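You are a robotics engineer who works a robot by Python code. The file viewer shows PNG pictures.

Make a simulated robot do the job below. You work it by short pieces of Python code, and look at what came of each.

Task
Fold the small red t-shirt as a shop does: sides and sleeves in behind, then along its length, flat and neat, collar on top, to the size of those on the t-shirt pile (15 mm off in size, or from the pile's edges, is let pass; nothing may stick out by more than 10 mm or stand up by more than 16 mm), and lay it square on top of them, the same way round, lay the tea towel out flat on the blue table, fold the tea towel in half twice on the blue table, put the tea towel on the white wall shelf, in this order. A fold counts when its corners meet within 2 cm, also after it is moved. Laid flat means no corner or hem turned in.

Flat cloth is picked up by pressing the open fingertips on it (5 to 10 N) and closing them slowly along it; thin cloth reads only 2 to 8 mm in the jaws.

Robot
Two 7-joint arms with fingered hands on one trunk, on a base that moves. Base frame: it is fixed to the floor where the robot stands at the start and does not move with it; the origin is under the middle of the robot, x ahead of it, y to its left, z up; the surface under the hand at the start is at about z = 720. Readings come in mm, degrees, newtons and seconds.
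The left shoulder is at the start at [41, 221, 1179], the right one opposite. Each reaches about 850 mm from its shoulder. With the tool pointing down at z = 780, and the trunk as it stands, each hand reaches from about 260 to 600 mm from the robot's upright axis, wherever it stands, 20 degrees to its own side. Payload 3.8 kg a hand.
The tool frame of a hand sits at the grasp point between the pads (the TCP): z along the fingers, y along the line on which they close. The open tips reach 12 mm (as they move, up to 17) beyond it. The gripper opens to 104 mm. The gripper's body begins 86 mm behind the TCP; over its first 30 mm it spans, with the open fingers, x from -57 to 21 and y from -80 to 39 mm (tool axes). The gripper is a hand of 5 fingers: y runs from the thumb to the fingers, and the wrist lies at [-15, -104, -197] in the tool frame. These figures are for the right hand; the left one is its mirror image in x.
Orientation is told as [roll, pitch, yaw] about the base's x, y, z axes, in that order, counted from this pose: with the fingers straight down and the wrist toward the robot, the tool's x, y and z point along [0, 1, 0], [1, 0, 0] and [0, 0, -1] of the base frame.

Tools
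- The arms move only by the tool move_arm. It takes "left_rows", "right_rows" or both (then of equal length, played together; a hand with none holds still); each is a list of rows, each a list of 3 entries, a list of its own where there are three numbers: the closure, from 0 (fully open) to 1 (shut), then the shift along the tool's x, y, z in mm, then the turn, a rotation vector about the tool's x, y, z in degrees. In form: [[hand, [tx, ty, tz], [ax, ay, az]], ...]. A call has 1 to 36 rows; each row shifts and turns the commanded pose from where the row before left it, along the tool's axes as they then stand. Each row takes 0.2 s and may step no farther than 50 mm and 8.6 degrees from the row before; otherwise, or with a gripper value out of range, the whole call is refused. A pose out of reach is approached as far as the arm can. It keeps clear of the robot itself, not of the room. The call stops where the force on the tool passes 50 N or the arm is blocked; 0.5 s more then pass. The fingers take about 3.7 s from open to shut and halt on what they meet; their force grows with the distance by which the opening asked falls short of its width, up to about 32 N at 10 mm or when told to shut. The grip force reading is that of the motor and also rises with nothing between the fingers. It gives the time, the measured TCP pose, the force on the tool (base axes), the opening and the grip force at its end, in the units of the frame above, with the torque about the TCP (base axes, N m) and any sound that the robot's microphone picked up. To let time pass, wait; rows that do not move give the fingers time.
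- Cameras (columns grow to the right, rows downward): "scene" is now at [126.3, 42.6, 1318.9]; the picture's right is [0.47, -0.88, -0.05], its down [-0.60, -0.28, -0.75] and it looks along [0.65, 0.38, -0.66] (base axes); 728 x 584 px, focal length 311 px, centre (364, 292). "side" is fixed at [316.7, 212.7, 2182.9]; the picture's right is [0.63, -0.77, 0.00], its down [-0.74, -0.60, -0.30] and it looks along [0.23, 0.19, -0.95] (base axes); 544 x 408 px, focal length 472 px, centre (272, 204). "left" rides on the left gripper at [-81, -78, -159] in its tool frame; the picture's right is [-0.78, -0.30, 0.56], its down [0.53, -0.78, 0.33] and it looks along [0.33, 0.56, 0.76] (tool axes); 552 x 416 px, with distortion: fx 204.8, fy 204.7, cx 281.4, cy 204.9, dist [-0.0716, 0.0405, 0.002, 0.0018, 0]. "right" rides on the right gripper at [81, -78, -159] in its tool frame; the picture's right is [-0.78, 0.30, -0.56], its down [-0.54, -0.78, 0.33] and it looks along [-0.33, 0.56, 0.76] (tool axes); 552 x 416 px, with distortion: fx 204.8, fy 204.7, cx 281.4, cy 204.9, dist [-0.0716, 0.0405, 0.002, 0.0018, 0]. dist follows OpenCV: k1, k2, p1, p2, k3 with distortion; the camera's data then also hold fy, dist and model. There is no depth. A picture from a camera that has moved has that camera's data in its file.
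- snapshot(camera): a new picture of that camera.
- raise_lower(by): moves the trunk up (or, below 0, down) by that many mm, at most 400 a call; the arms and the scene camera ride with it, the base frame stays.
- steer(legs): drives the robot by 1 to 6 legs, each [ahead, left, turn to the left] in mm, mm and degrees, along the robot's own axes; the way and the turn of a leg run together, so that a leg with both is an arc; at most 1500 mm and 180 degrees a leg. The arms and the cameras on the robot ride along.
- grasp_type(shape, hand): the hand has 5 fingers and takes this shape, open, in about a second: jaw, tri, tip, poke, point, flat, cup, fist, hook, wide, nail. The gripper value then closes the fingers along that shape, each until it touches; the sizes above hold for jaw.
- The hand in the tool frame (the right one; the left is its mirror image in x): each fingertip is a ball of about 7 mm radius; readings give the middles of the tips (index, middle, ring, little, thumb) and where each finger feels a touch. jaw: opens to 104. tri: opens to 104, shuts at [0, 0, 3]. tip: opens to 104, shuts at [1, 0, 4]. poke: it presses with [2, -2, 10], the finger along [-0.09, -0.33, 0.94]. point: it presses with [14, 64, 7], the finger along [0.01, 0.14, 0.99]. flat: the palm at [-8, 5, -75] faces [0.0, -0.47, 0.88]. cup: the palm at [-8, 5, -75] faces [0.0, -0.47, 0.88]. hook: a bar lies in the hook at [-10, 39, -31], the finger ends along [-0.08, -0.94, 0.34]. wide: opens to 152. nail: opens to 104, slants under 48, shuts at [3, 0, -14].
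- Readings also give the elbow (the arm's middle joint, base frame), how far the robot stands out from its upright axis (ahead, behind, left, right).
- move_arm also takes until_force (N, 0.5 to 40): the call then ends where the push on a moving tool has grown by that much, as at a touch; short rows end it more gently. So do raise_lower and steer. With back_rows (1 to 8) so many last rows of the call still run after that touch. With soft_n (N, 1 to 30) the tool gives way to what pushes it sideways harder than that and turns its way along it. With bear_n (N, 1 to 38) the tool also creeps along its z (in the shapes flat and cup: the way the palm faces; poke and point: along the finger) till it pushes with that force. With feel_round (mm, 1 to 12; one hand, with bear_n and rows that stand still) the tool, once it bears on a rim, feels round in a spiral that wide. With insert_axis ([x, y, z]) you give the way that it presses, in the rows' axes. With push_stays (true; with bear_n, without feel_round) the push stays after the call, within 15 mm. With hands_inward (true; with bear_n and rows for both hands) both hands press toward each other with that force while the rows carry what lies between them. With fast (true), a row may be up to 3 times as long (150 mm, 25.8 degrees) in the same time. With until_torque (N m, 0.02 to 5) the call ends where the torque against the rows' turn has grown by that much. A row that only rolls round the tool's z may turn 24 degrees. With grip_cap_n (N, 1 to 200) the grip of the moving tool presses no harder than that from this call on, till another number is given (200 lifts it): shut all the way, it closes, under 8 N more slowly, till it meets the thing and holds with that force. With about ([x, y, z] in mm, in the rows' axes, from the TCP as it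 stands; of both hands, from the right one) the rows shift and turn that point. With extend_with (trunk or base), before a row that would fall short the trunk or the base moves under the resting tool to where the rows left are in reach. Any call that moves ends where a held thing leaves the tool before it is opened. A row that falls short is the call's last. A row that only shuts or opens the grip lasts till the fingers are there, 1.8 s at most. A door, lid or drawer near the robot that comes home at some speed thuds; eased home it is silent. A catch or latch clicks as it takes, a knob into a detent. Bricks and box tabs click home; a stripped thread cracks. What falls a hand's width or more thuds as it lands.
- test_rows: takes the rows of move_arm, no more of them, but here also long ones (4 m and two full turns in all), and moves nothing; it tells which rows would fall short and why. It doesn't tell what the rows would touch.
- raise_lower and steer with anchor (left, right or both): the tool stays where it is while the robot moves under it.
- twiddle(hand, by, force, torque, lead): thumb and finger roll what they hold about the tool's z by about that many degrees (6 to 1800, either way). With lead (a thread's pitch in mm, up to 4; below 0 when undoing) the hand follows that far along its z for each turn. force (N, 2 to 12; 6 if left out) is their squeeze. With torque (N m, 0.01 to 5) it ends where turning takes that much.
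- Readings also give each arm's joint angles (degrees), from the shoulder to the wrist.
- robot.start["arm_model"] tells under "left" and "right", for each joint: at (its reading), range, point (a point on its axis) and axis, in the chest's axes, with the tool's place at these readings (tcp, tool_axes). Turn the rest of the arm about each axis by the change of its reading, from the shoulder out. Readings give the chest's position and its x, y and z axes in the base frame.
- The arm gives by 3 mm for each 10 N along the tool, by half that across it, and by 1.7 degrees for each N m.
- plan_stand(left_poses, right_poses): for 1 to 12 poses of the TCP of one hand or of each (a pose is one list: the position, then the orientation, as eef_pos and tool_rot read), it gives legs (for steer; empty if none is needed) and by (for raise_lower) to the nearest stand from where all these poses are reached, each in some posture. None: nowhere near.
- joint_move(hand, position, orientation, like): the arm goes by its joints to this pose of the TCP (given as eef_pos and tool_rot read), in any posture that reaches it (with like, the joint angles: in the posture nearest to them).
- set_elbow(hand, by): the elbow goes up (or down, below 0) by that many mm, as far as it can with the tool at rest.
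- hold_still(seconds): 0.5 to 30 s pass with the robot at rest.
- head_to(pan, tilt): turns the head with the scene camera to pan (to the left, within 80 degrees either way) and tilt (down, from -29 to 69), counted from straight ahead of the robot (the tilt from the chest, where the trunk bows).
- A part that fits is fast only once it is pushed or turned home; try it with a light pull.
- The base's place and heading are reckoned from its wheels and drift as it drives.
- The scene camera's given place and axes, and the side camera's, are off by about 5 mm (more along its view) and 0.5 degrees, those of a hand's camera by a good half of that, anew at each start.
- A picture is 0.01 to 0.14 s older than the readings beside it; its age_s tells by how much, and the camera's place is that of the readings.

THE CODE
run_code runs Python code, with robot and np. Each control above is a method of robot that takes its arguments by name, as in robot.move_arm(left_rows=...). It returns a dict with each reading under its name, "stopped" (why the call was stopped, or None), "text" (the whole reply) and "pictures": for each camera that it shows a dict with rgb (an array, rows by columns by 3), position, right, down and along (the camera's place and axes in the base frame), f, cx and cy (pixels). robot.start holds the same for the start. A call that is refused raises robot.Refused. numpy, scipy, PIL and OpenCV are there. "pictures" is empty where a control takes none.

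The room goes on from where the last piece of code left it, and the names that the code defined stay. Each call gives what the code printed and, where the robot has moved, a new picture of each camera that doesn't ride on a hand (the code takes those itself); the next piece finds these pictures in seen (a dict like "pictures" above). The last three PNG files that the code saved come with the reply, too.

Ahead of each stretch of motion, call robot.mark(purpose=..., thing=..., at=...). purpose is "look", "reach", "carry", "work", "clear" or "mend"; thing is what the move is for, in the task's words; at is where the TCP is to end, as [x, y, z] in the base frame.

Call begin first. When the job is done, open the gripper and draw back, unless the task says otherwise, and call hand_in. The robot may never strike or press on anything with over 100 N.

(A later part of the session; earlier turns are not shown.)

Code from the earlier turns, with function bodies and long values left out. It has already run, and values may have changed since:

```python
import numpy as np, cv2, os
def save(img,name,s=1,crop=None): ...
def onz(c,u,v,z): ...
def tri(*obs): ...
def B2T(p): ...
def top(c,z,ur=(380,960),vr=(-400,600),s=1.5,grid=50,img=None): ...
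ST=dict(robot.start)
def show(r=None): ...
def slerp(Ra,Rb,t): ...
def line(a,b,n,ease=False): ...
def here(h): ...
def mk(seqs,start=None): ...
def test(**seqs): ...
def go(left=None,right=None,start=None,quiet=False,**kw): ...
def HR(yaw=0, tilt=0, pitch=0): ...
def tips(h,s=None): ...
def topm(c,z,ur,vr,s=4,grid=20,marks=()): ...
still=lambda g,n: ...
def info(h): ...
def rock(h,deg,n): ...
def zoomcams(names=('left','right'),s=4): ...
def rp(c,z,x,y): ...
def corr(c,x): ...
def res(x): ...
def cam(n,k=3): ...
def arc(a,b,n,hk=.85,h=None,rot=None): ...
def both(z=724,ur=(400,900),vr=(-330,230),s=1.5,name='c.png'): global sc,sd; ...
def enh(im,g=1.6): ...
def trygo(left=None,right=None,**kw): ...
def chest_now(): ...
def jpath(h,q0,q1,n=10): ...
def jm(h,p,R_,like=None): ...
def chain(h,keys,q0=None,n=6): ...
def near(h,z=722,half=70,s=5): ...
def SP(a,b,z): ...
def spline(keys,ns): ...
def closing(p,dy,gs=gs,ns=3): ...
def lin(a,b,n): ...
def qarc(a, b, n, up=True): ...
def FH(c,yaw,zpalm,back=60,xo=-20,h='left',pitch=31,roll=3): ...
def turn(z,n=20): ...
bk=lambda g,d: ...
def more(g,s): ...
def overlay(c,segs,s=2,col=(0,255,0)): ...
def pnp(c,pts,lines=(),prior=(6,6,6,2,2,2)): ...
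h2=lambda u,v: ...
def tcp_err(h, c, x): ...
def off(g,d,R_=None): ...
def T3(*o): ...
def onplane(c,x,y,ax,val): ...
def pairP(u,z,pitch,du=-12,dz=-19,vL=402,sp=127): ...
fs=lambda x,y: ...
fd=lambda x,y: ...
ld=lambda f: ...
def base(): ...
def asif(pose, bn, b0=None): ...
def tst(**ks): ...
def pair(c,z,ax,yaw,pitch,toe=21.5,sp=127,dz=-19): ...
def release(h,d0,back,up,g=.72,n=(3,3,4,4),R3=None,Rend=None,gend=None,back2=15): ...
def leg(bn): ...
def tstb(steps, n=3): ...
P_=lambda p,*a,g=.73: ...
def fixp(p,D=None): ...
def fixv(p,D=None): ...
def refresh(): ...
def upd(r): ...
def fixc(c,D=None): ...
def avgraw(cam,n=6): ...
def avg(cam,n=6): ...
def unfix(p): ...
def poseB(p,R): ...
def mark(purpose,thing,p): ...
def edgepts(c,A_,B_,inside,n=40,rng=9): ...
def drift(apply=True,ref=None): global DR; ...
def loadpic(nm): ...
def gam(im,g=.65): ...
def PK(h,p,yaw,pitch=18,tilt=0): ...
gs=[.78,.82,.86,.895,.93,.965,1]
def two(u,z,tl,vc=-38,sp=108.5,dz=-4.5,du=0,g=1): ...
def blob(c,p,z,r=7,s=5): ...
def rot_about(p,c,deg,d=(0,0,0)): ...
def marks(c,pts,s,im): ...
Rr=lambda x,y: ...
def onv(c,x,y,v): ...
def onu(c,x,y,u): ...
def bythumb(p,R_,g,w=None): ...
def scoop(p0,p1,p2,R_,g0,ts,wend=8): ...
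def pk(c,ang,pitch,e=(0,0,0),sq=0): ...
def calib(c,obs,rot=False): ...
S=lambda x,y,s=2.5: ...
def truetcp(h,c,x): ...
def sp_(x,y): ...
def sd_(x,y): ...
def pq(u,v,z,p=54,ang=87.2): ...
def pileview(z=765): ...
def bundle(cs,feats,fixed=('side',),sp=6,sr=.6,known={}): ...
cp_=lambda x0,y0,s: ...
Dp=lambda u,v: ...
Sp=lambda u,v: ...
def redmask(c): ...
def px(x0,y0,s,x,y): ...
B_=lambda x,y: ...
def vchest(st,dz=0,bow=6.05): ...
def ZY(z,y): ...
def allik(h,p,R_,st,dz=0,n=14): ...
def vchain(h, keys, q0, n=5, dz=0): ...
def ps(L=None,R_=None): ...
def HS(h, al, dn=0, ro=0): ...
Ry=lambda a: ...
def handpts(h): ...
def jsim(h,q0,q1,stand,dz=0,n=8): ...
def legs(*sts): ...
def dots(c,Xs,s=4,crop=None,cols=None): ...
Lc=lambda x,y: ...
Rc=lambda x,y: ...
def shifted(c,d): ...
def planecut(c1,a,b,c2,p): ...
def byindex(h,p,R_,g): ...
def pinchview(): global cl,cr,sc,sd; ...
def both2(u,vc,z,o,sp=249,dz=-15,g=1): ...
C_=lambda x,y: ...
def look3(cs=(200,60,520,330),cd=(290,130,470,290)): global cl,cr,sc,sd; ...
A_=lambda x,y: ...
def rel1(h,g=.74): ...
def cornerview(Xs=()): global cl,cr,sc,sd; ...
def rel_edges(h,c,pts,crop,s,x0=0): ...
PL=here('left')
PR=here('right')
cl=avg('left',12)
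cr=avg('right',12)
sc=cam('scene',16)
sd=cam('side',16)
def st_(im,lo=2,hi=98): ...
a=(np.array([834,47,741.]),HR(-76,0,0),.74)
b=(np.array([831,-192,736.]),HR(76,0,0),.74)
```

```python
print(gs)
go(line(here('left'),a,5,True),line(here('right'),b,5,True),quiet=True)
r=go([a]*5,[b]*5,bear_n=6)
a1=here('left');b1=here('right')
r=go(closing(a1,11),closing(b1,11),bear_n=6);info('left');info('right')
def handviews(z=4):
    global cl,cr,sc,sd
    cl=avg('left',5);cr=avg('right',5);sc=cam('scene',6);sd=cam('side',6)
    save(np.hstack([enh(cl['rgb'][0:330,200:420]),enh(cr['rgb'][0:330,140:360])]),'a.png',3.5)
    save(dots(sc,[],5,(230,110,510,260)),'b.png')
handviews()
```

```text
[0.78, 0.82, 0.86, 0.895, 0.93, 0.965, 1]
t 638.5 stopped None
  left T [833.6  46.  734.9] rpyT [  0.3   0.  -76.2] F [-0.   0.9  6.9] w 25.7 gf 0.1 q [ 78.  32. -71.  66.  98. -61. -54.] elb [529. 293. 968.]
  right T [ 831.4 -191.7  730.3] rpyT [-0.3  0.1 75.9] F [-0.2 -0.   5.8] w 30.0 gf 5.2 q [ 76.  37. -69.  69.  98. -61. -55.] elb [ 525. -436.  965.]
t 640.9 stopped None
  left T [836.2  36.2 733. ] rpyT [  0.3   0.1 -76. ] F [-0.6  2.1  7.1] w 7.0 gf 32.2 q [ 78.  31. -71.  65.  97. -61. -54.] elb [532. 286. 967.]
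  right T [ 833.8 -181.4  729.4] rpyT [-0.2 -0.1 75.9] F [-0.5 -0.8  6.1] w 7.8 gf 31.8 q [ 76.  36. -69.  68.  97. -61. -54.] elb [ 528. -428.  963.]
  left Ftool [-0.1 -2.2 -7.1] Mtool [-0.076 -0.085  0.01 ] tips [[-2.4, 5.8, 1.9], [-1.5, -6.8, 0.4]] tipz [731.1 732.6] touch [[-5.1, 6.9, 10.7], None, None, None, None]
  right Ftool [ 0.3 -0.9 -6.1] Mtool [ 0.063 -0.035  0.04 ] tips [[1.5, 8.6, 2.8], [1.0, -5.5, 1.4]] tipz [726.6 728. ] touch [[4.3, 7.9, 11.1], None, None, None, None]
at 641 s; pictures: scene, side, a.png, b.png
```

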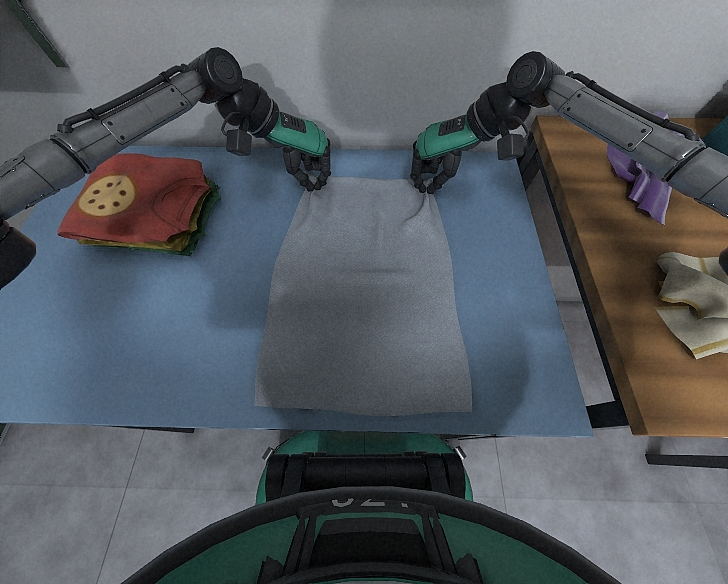

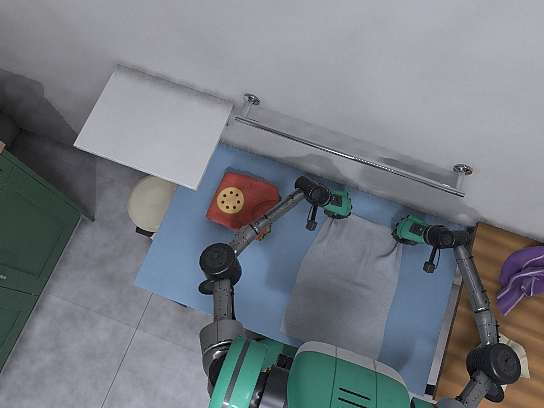

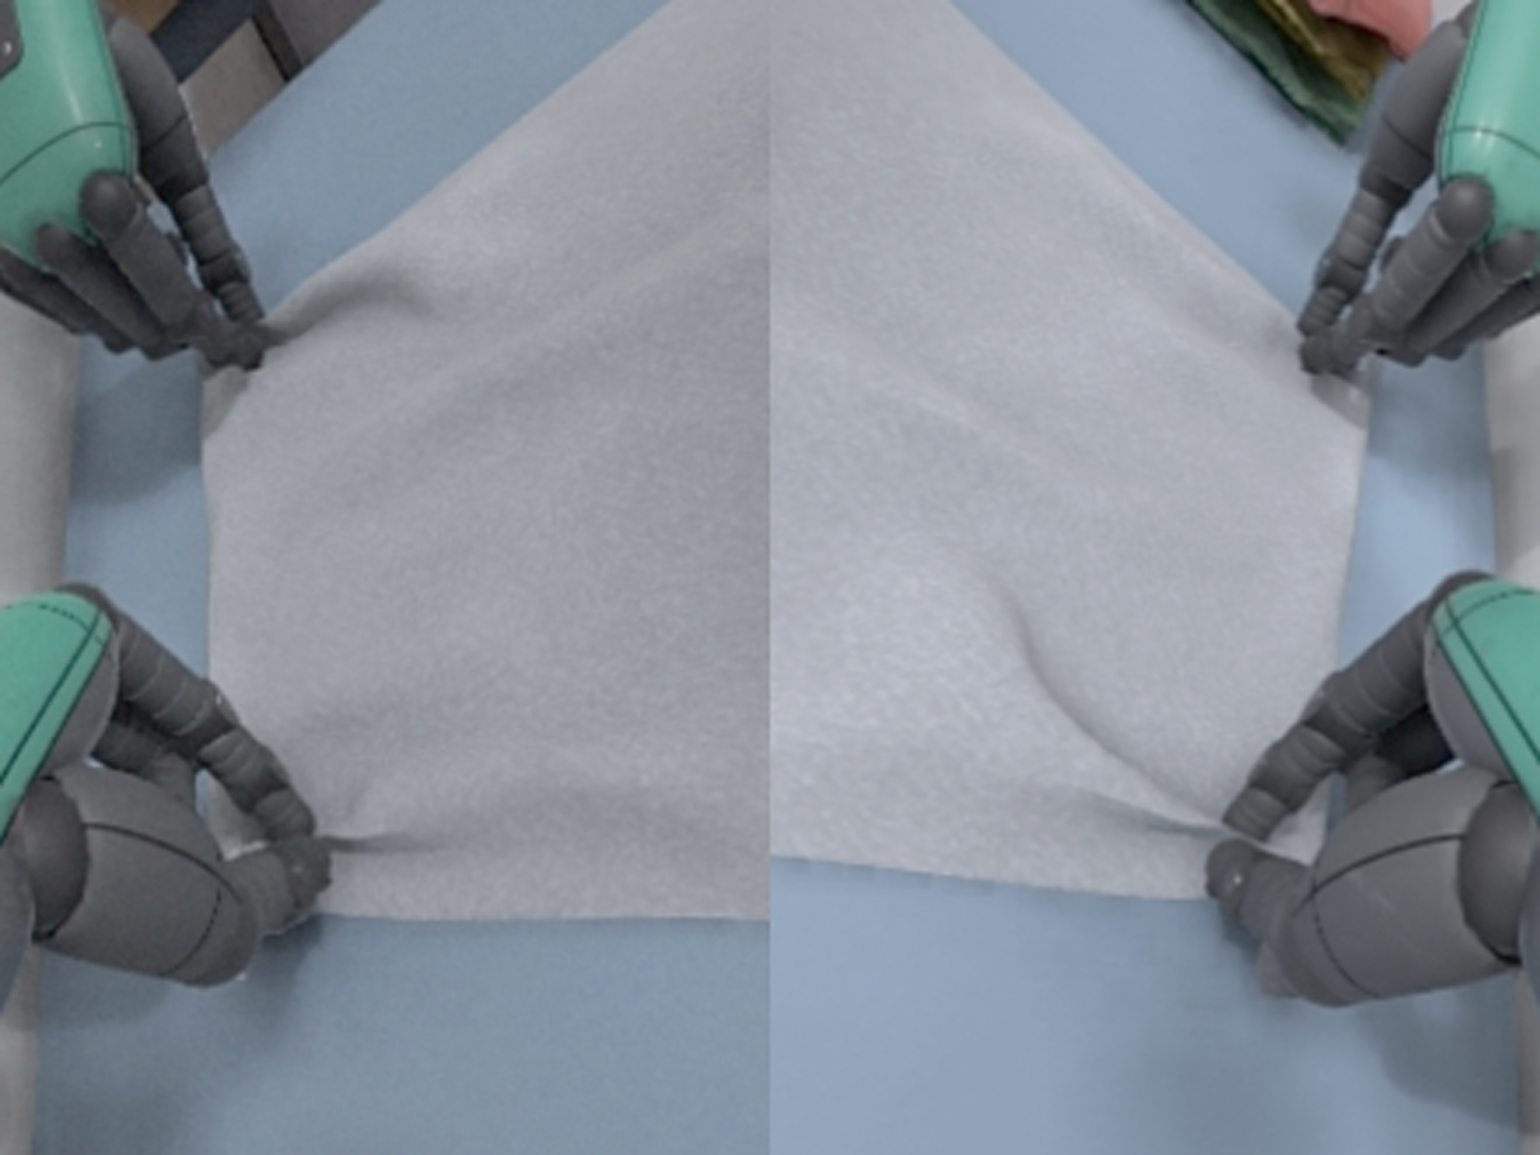

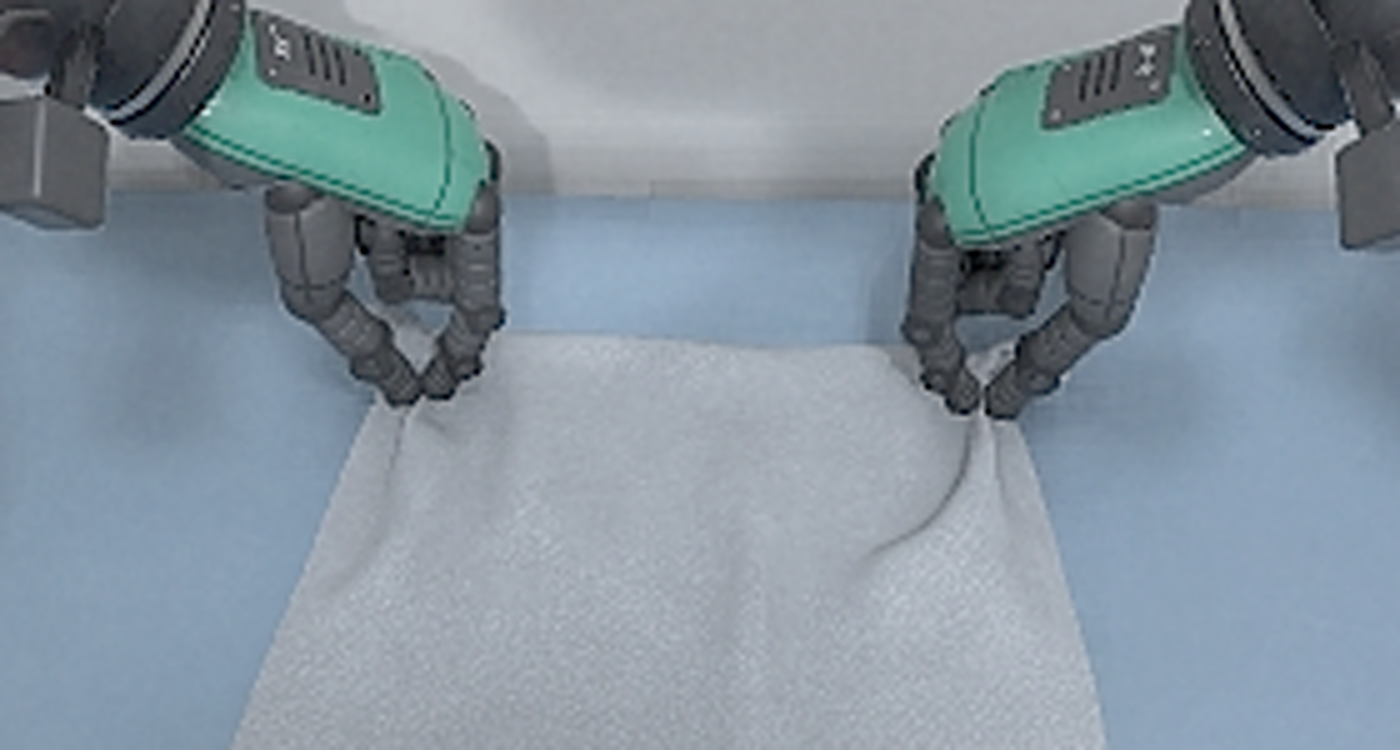

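```python
a1=here('left');b1=here('right')
a2=(np.array([832,39,780.]),Ry(-10)@a1[1],1);b2=(np.array([830,-184,776.]),Ry(-10)@b1[1],1)
trygo(line(a1,a2,6,True)+[a2]*2,line(b1,b2,6,True)+[b2]*2);handviews()
```

```text
t 642.9 stopped None
  left T [832.6  39.1 776.2] rpyT [  9.6  -2.4 -76.6] F [ 0.3 -0.1 -0.2] w 5.9 gf 32.2 q [ 78.  39. -70.  81.  92. -55. -48.] elb [513. 324. 977.]
  right T [ 830.7 -184.   772.4] rpyT [-9.4 -2.2 76.3] F [-0.4  0.4  0.5] w 7.4 gf 31.8 q [ 76.  44. -68.  84.  92. -55. -49.] elb [ 508. -464.  975.]
at 643 s; pictures: scene, side, a.png, b.png
```

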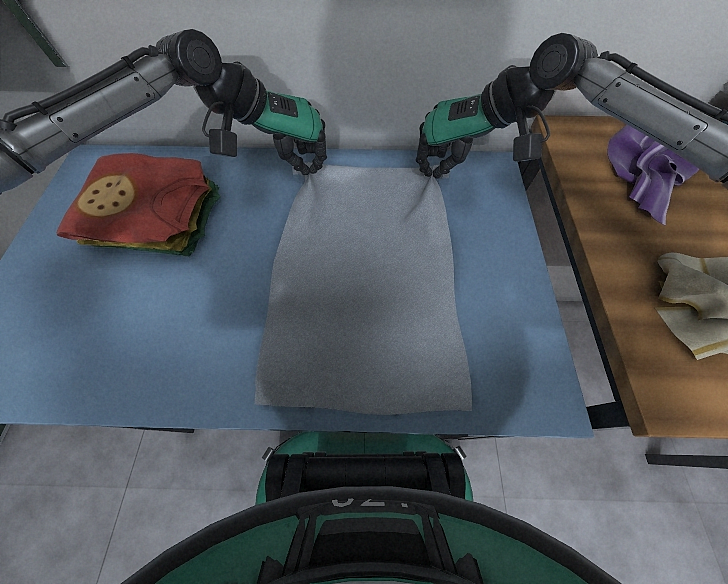

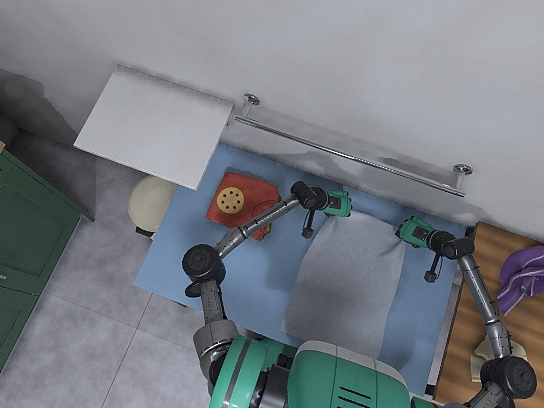

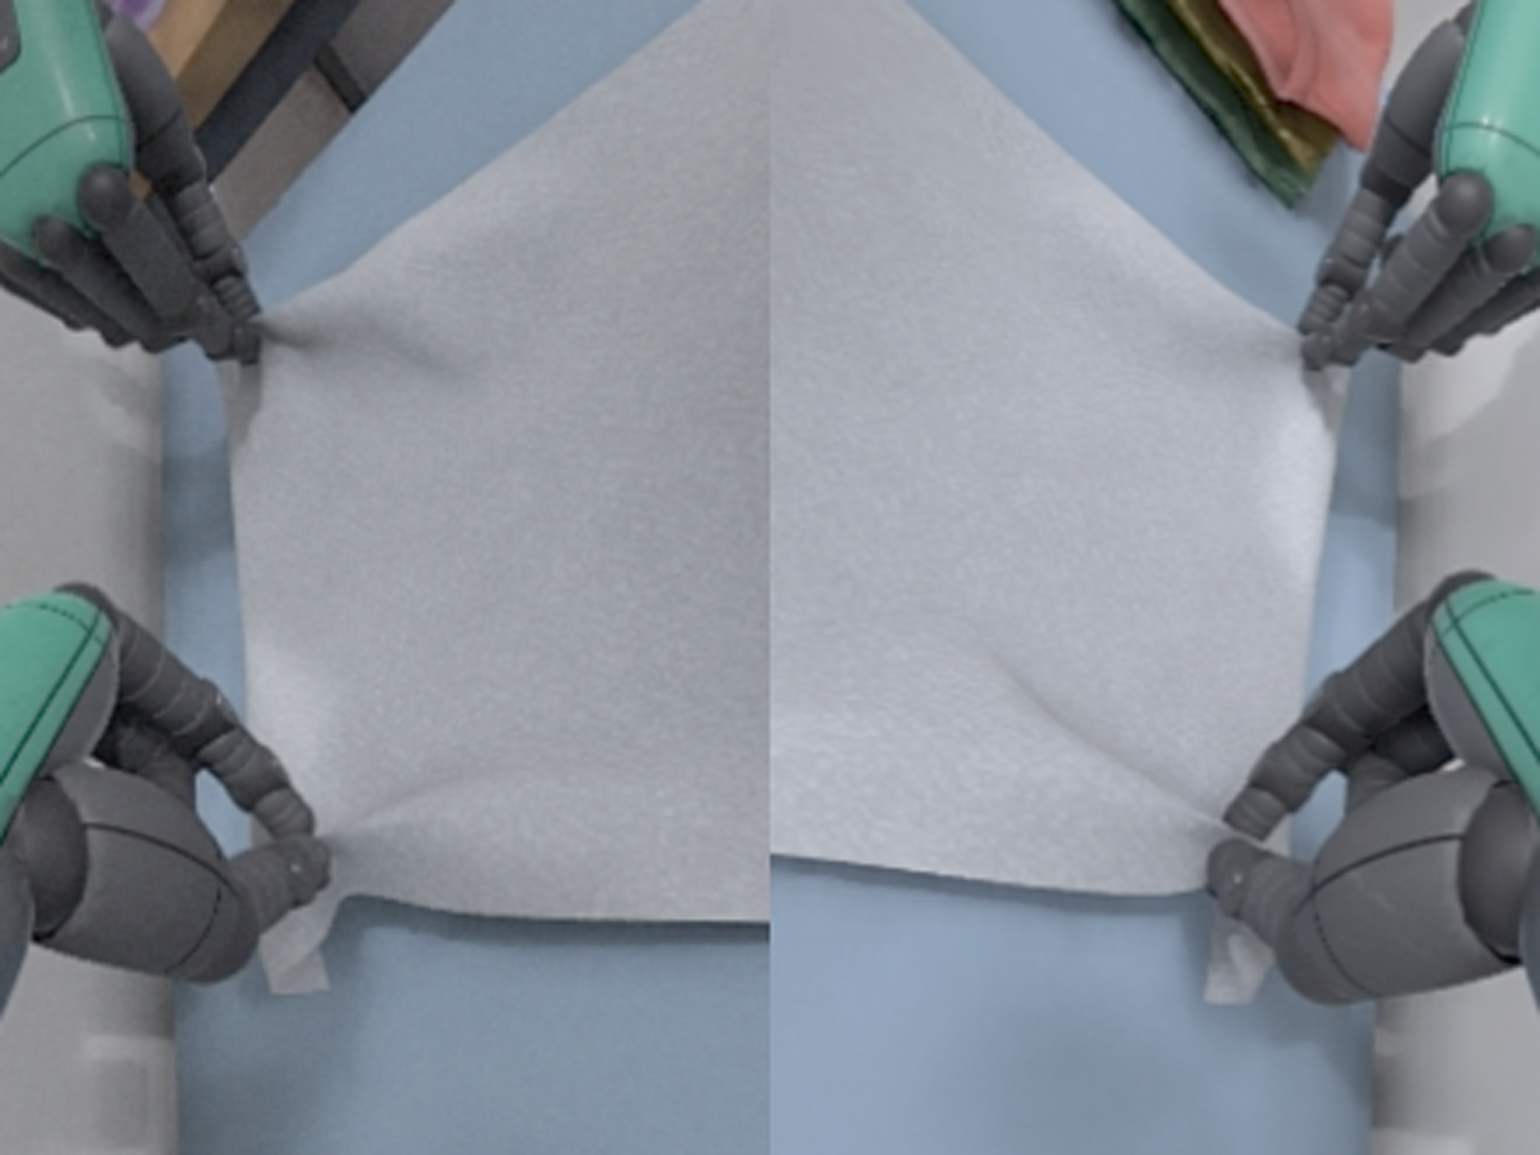

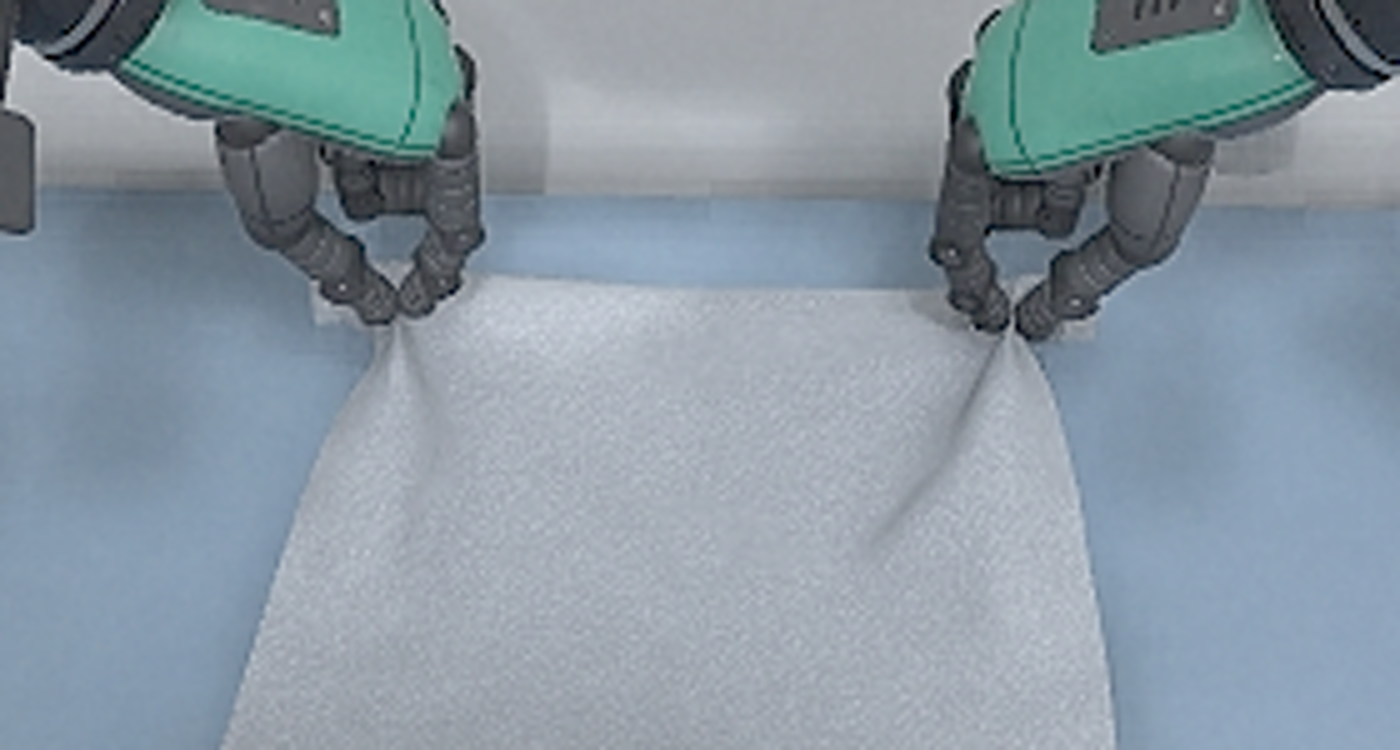

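```python
A_=lambda x,y:(sc,*px(230,110,5,x,y))
for n,o in dict(Lc=[A_(318,325),(cl,*px(200,0,3.5,329,990))],Lf=[A_(312,286),(cl,*px(200,0,3.5,272,993))],Rc=[A_(1096,338),(cr,*px(140,0,3.5,1205-770,1001))],Rf=[A_(1100,300),(cr,*px(140,0,3.5,1250-770,1003))],
   li=[A_(412,302),(cl,*px(200,0,3.5,297,815))],ri=[A_(992,318),(cr,*px(140,0,3.5,1247-770,818))]).items():
    X,e=tri(*o);print(n,B2T(X).round(1),e)
print(tips('left')[0].round(1),tips('right')[0].round(1))
save(np.hstack([st_(cl['rgb'][210:310,240:340]),st_(cr['rgb'][210:310,225:325])]),'a.png',8)
save(st_(sc['rgb'][150:195,280:460]),'b.png',8);save(st_(sd['rgb'][195:265,310:430]),'c.png',10)
```

```text
Lc [848.9  71.1 749.6] [1.1, 1.1]
Lf [855.4  71.1 764.1] [2.7, 2.7]
Rc [ 844.3 -220.8  746.4] [2.8, 2.8]
Rf [ 852.4 -220.3  756.6] [2.9, 2.9]
li [828.1  30.1 779. ] [0.6, 0.6]
ri [ 830.1 -175.5  770.1] [1.2, 1.2]
[832.5  31.3 773.5] [ 831.7 -175.3  769.7]
at 643 s; pictures: a.png, b.png, c.png
```

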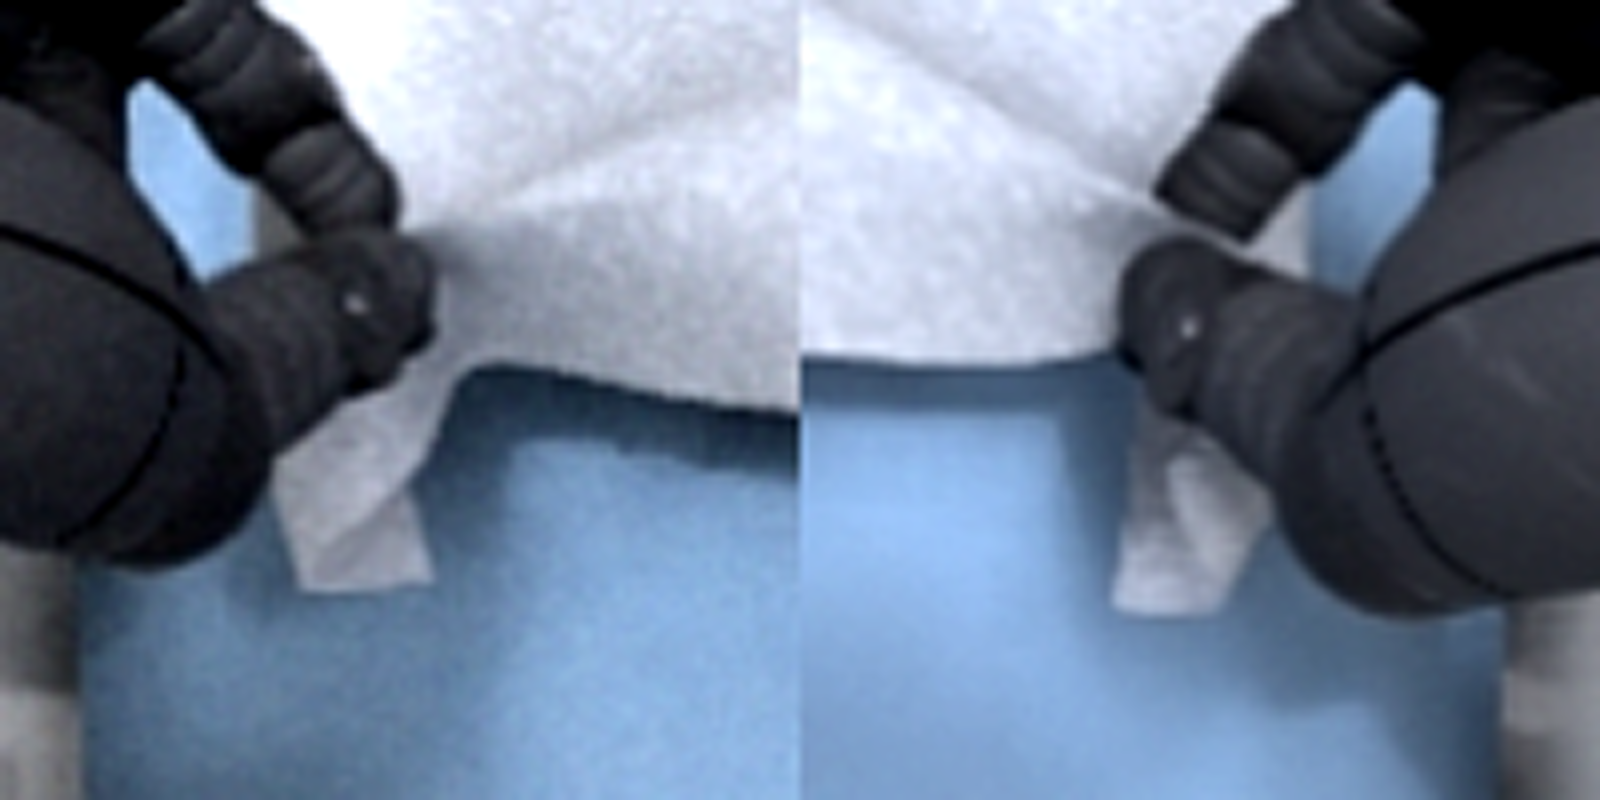

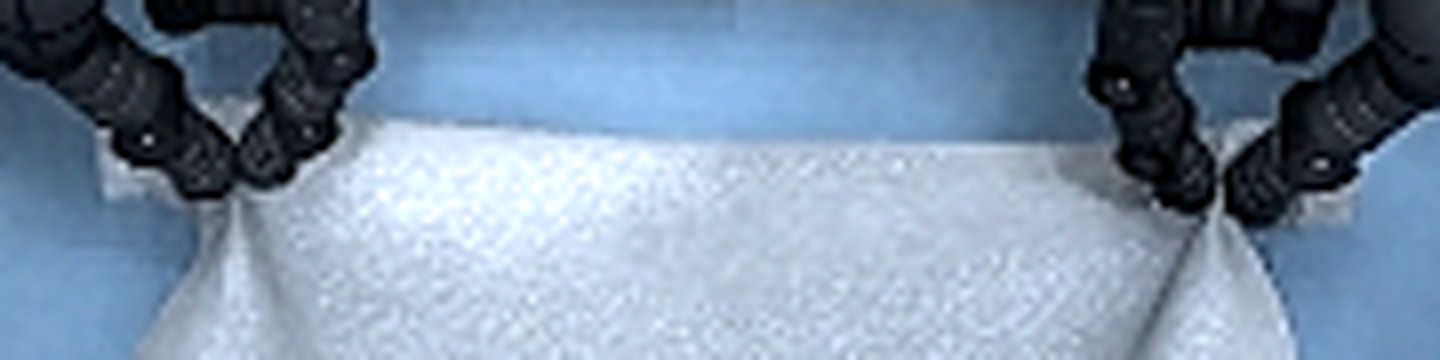

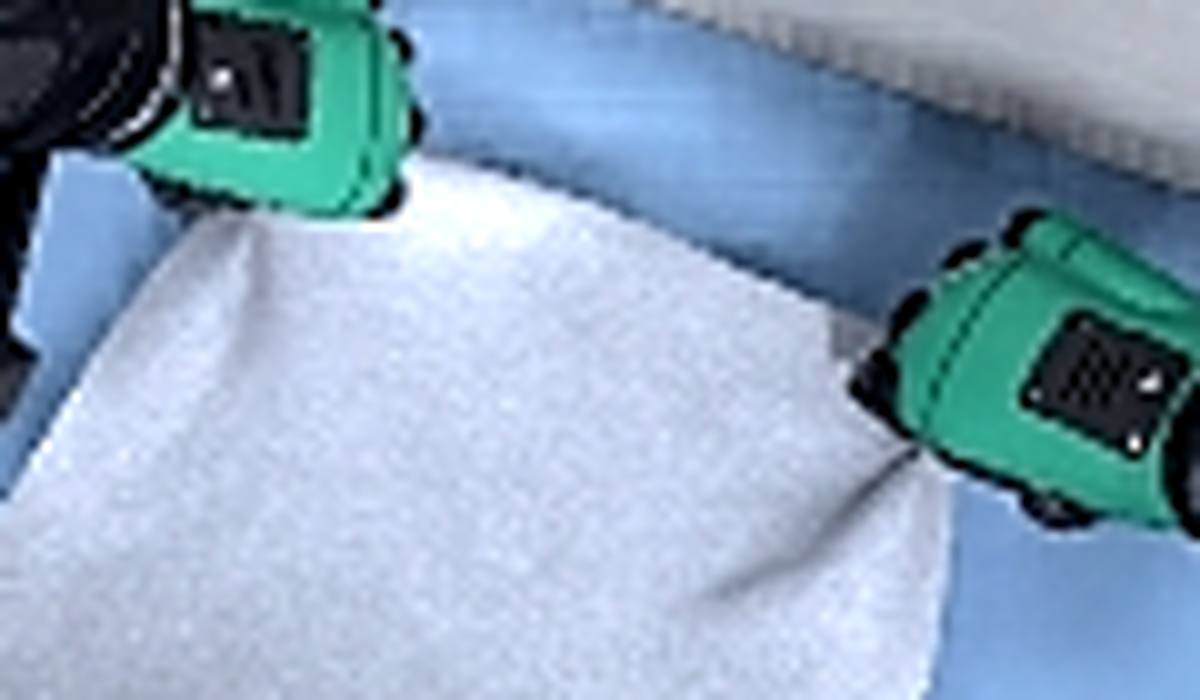

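```python
def two2(u,z,tl,yaw=76,vc=-72.5,sp=223,dz=-4,g=1):
    return (np.array([u+1,vc+sp/2,z-dz/2]),Ry(-tl)@HR(-yaw,0,0),g),(np.array([u-1,vc-sp/2,z+dz/2]),Ry(-tl)@HR(yaw,0,0),g)
K=[two2(836,760,18),two2(826,746,20),two2(808,741,20),two2(790,738,16)]
L=spline([here('left')]+[k[0] for k in K],[3,3,4,4]);R_=spline([here('right')]+[k[1] for k in K],[3,3,4,4])
trygo(L,R_);handviews()
```

```text
t 646.5 stopped None
  left T [790.7  38.2 740.2] rpyT [ 15.8  -3.8 -76.1] F [ 0.4 -0.4  0. ] w 5.9 gf 32.0 q [ 72.  48. -74.  96.  81. -43. -41.] elb [477. 357. 965.]
  right T [ 788.5 -184.2  736.1] rpyT [-15.6  -3.7  76.5] F [-0.1  0.6  1.2] w 7.4 gf 31.9 q [ 69.  52. -70.  98.  82. -43. -44.] elb [ 471. -496.  965.]
at 646 s; pictures: scene, side, a.png, b.png
```

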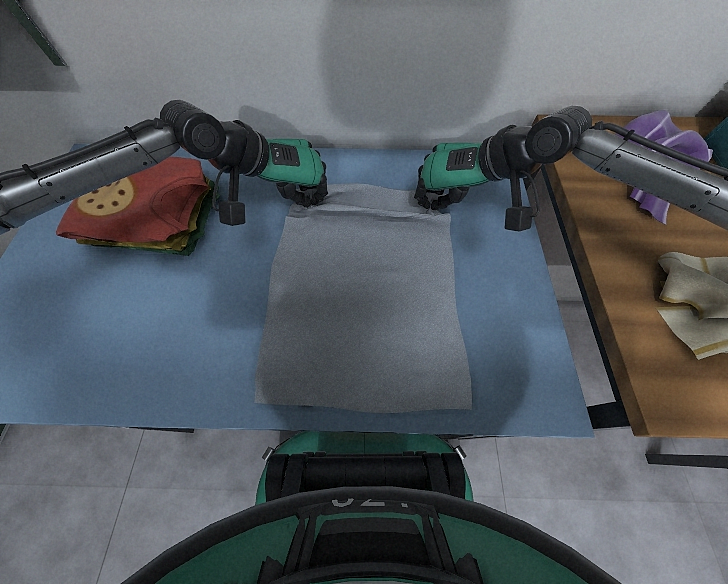

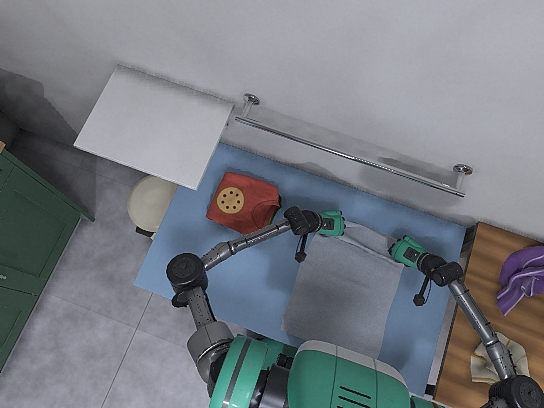

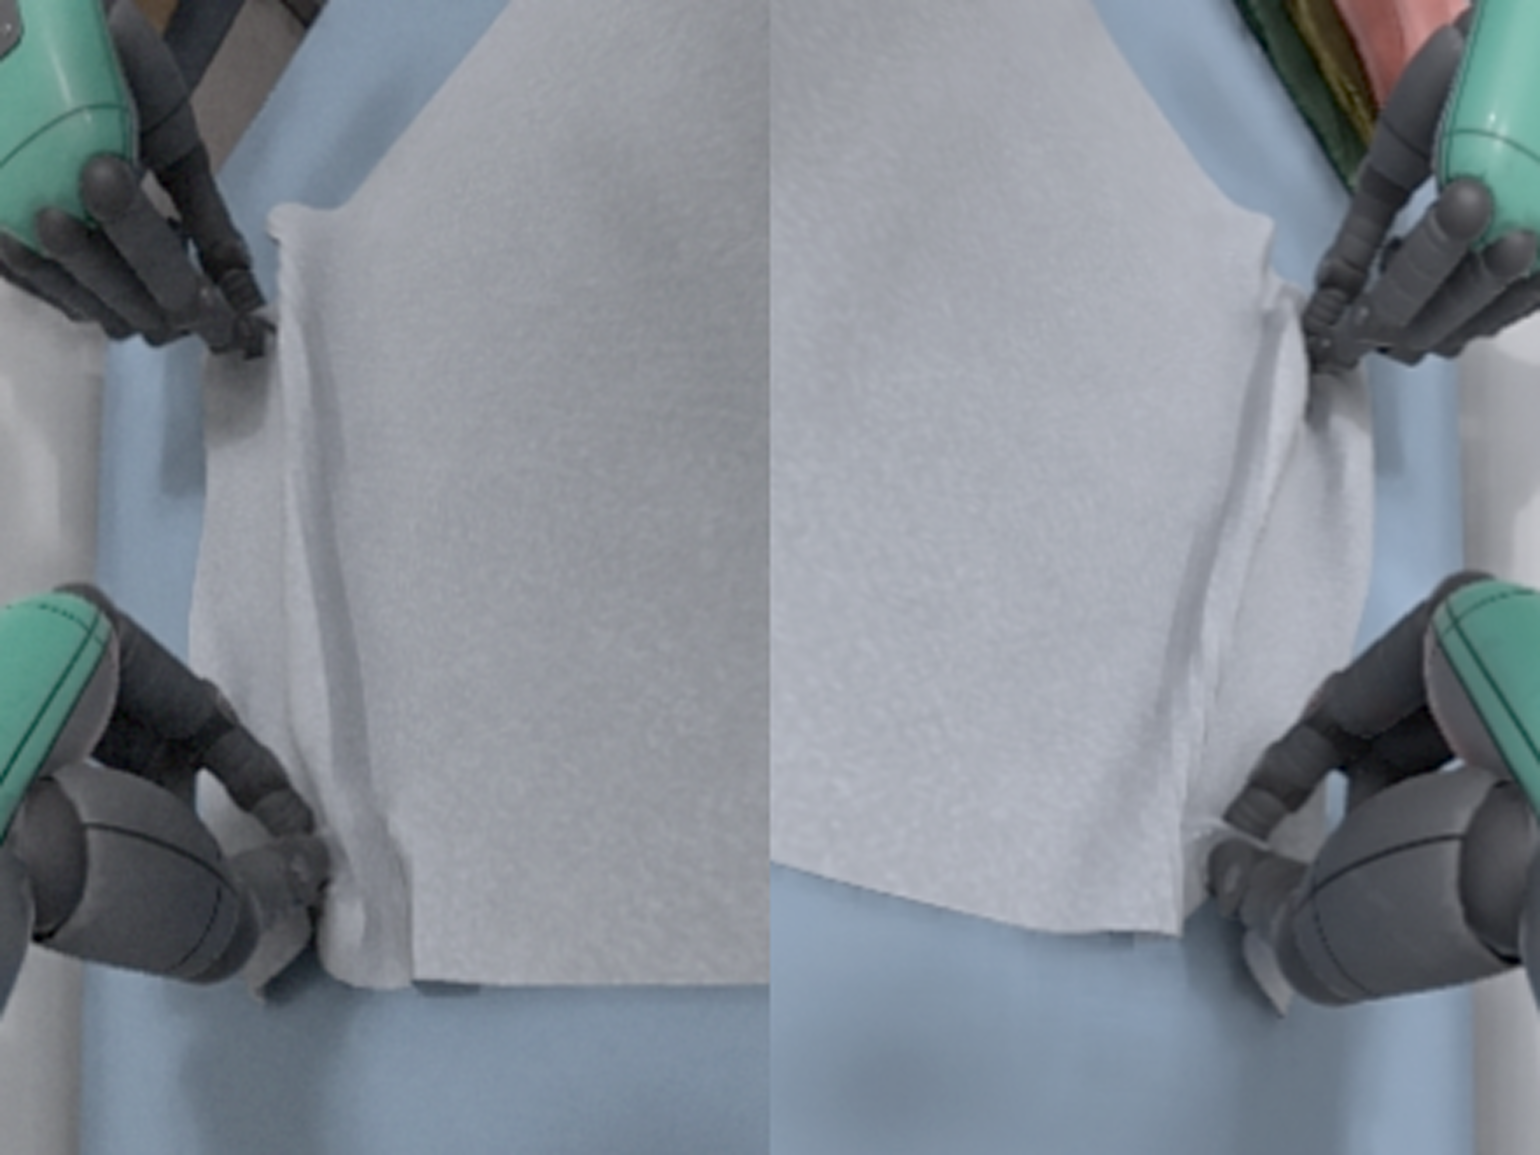

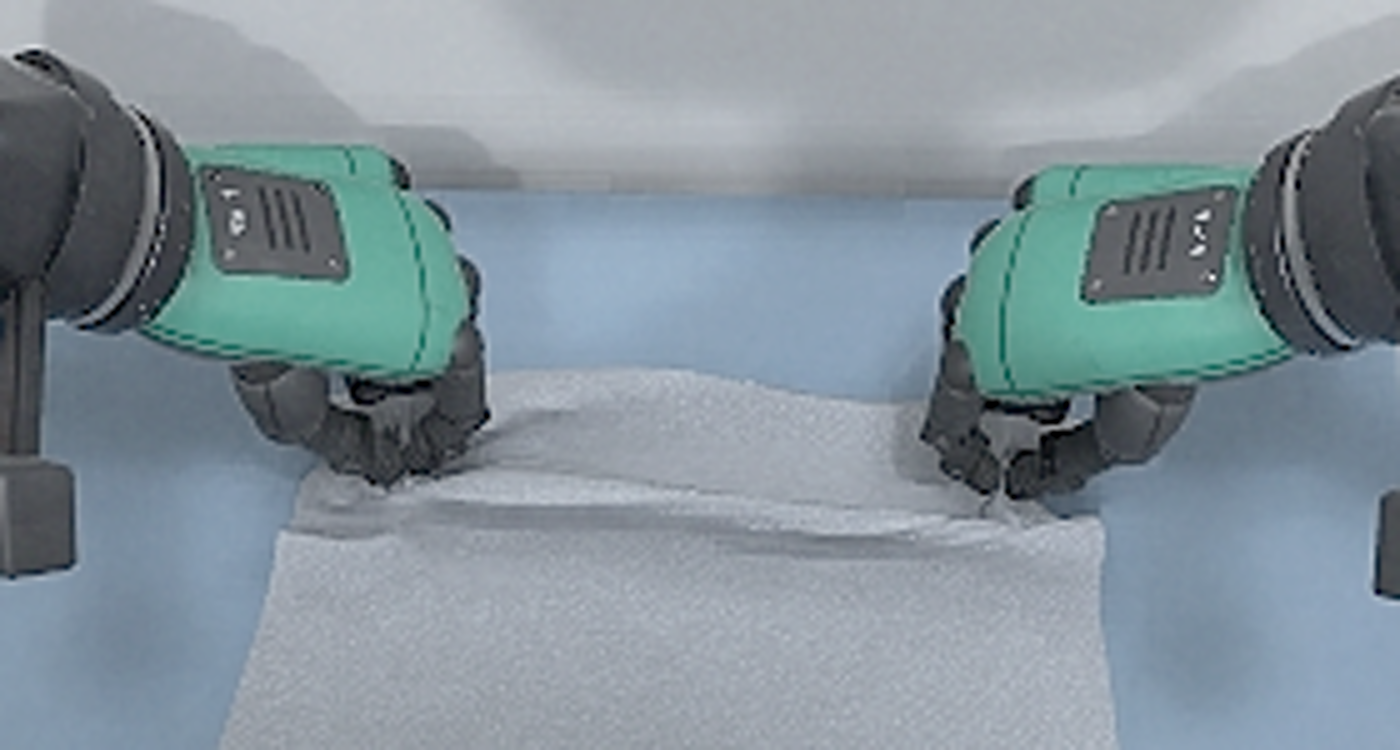

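```python
sc=cam('scene',10);sd=cam('side',10);cl=avg('left',8);cr=avg('right',8)
save(np.vstack([np.hstack([st_(top(c,725,(740,890),(-240,100),2.4,20)) for c in cs]) for cs in ((sc,sd),(cl,cr))]),'a.png')
save(np.hstack([st_(cl['rgb'][210:310,230:330]),st_(cr['rgb'][210:310,225:325])]),'b.png',8)
```

```text
at 646 s; pictures: a.png, b.png
```

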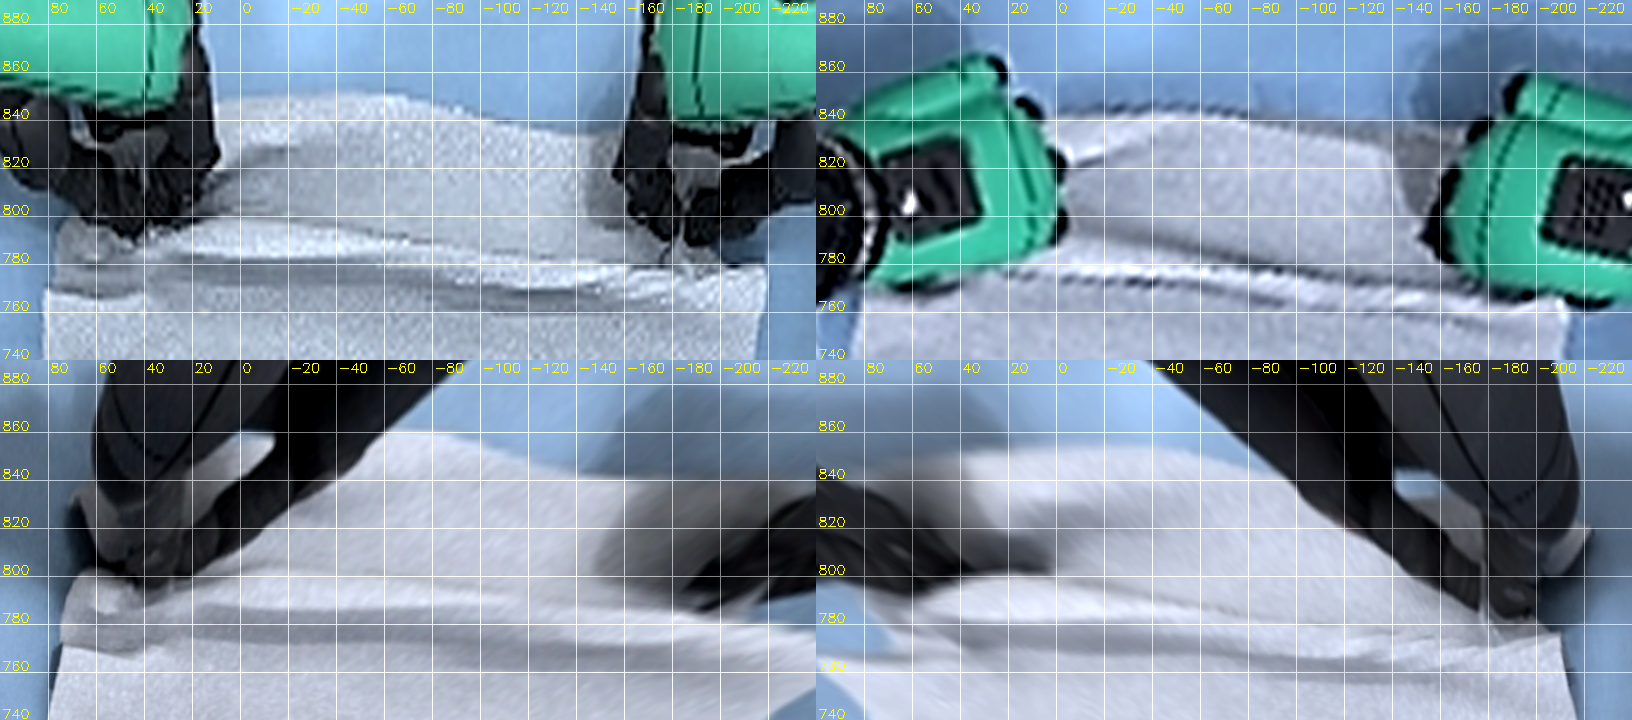

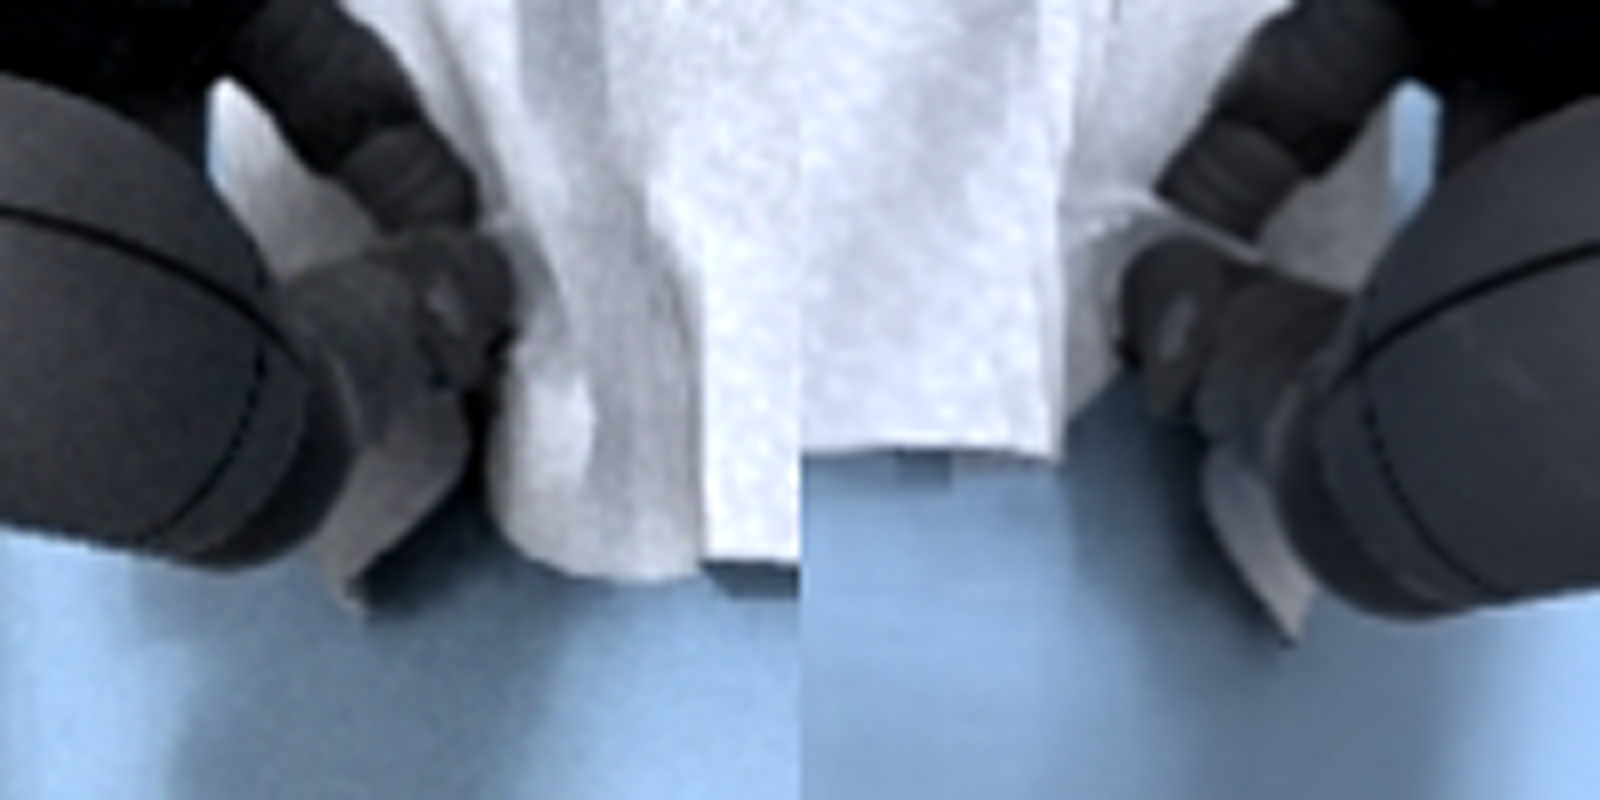

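```python
k1=two2(780,734.5,4)
def opening(p,dy,g=.74,n=5):
    return [(p[0]+p[1][:,1]*dy*(i+1)/n,p[1],round(.95-(.95-g)*(i+1)/n,3)) for i in range(n)]
sq={}
for h,k in zip(('left','right'),k1):
    s=1 if h=='left' else -1
    o=opening(k,-10);e=o[-1]
    sq[h]=line(here(h),k,4,True)+o+[e]+spline([e,off(e,[3,0,22]),(e[0]+[35,0,42],HR(-s*76,0,0),.74)],[3,4])
trygo(sq['left'],sq['right']);handviews()
save(np.hstack([st_(top(c,723,(720,890),(-240,100),2.4,20)) for c in (sc,sd)]),'c.png')
```

```text
t 650.3 stopped None
  left T [813.8  48.8 777.7] rpyT [ -0.2  -0.1 -76.2] F [ 0.4  0.5 -0.3] w 26.9 gf 0.1 q [ 80.  38. -70.  77.  98. -64. -48.] elb [518. 319. 983.]
  right T [ 811.7 -193.3  773.5] rpyT [-0.2 -0.3 76.1] F [-0.1  0.3  0.6] w 23.8 gf 0.1 q [ 76.  43. -67.  80.  97. -64. -48.] elb [ 512. -460.  977.]
at 650 s; pictures: scene, side, a.png, b.png, c.png
```

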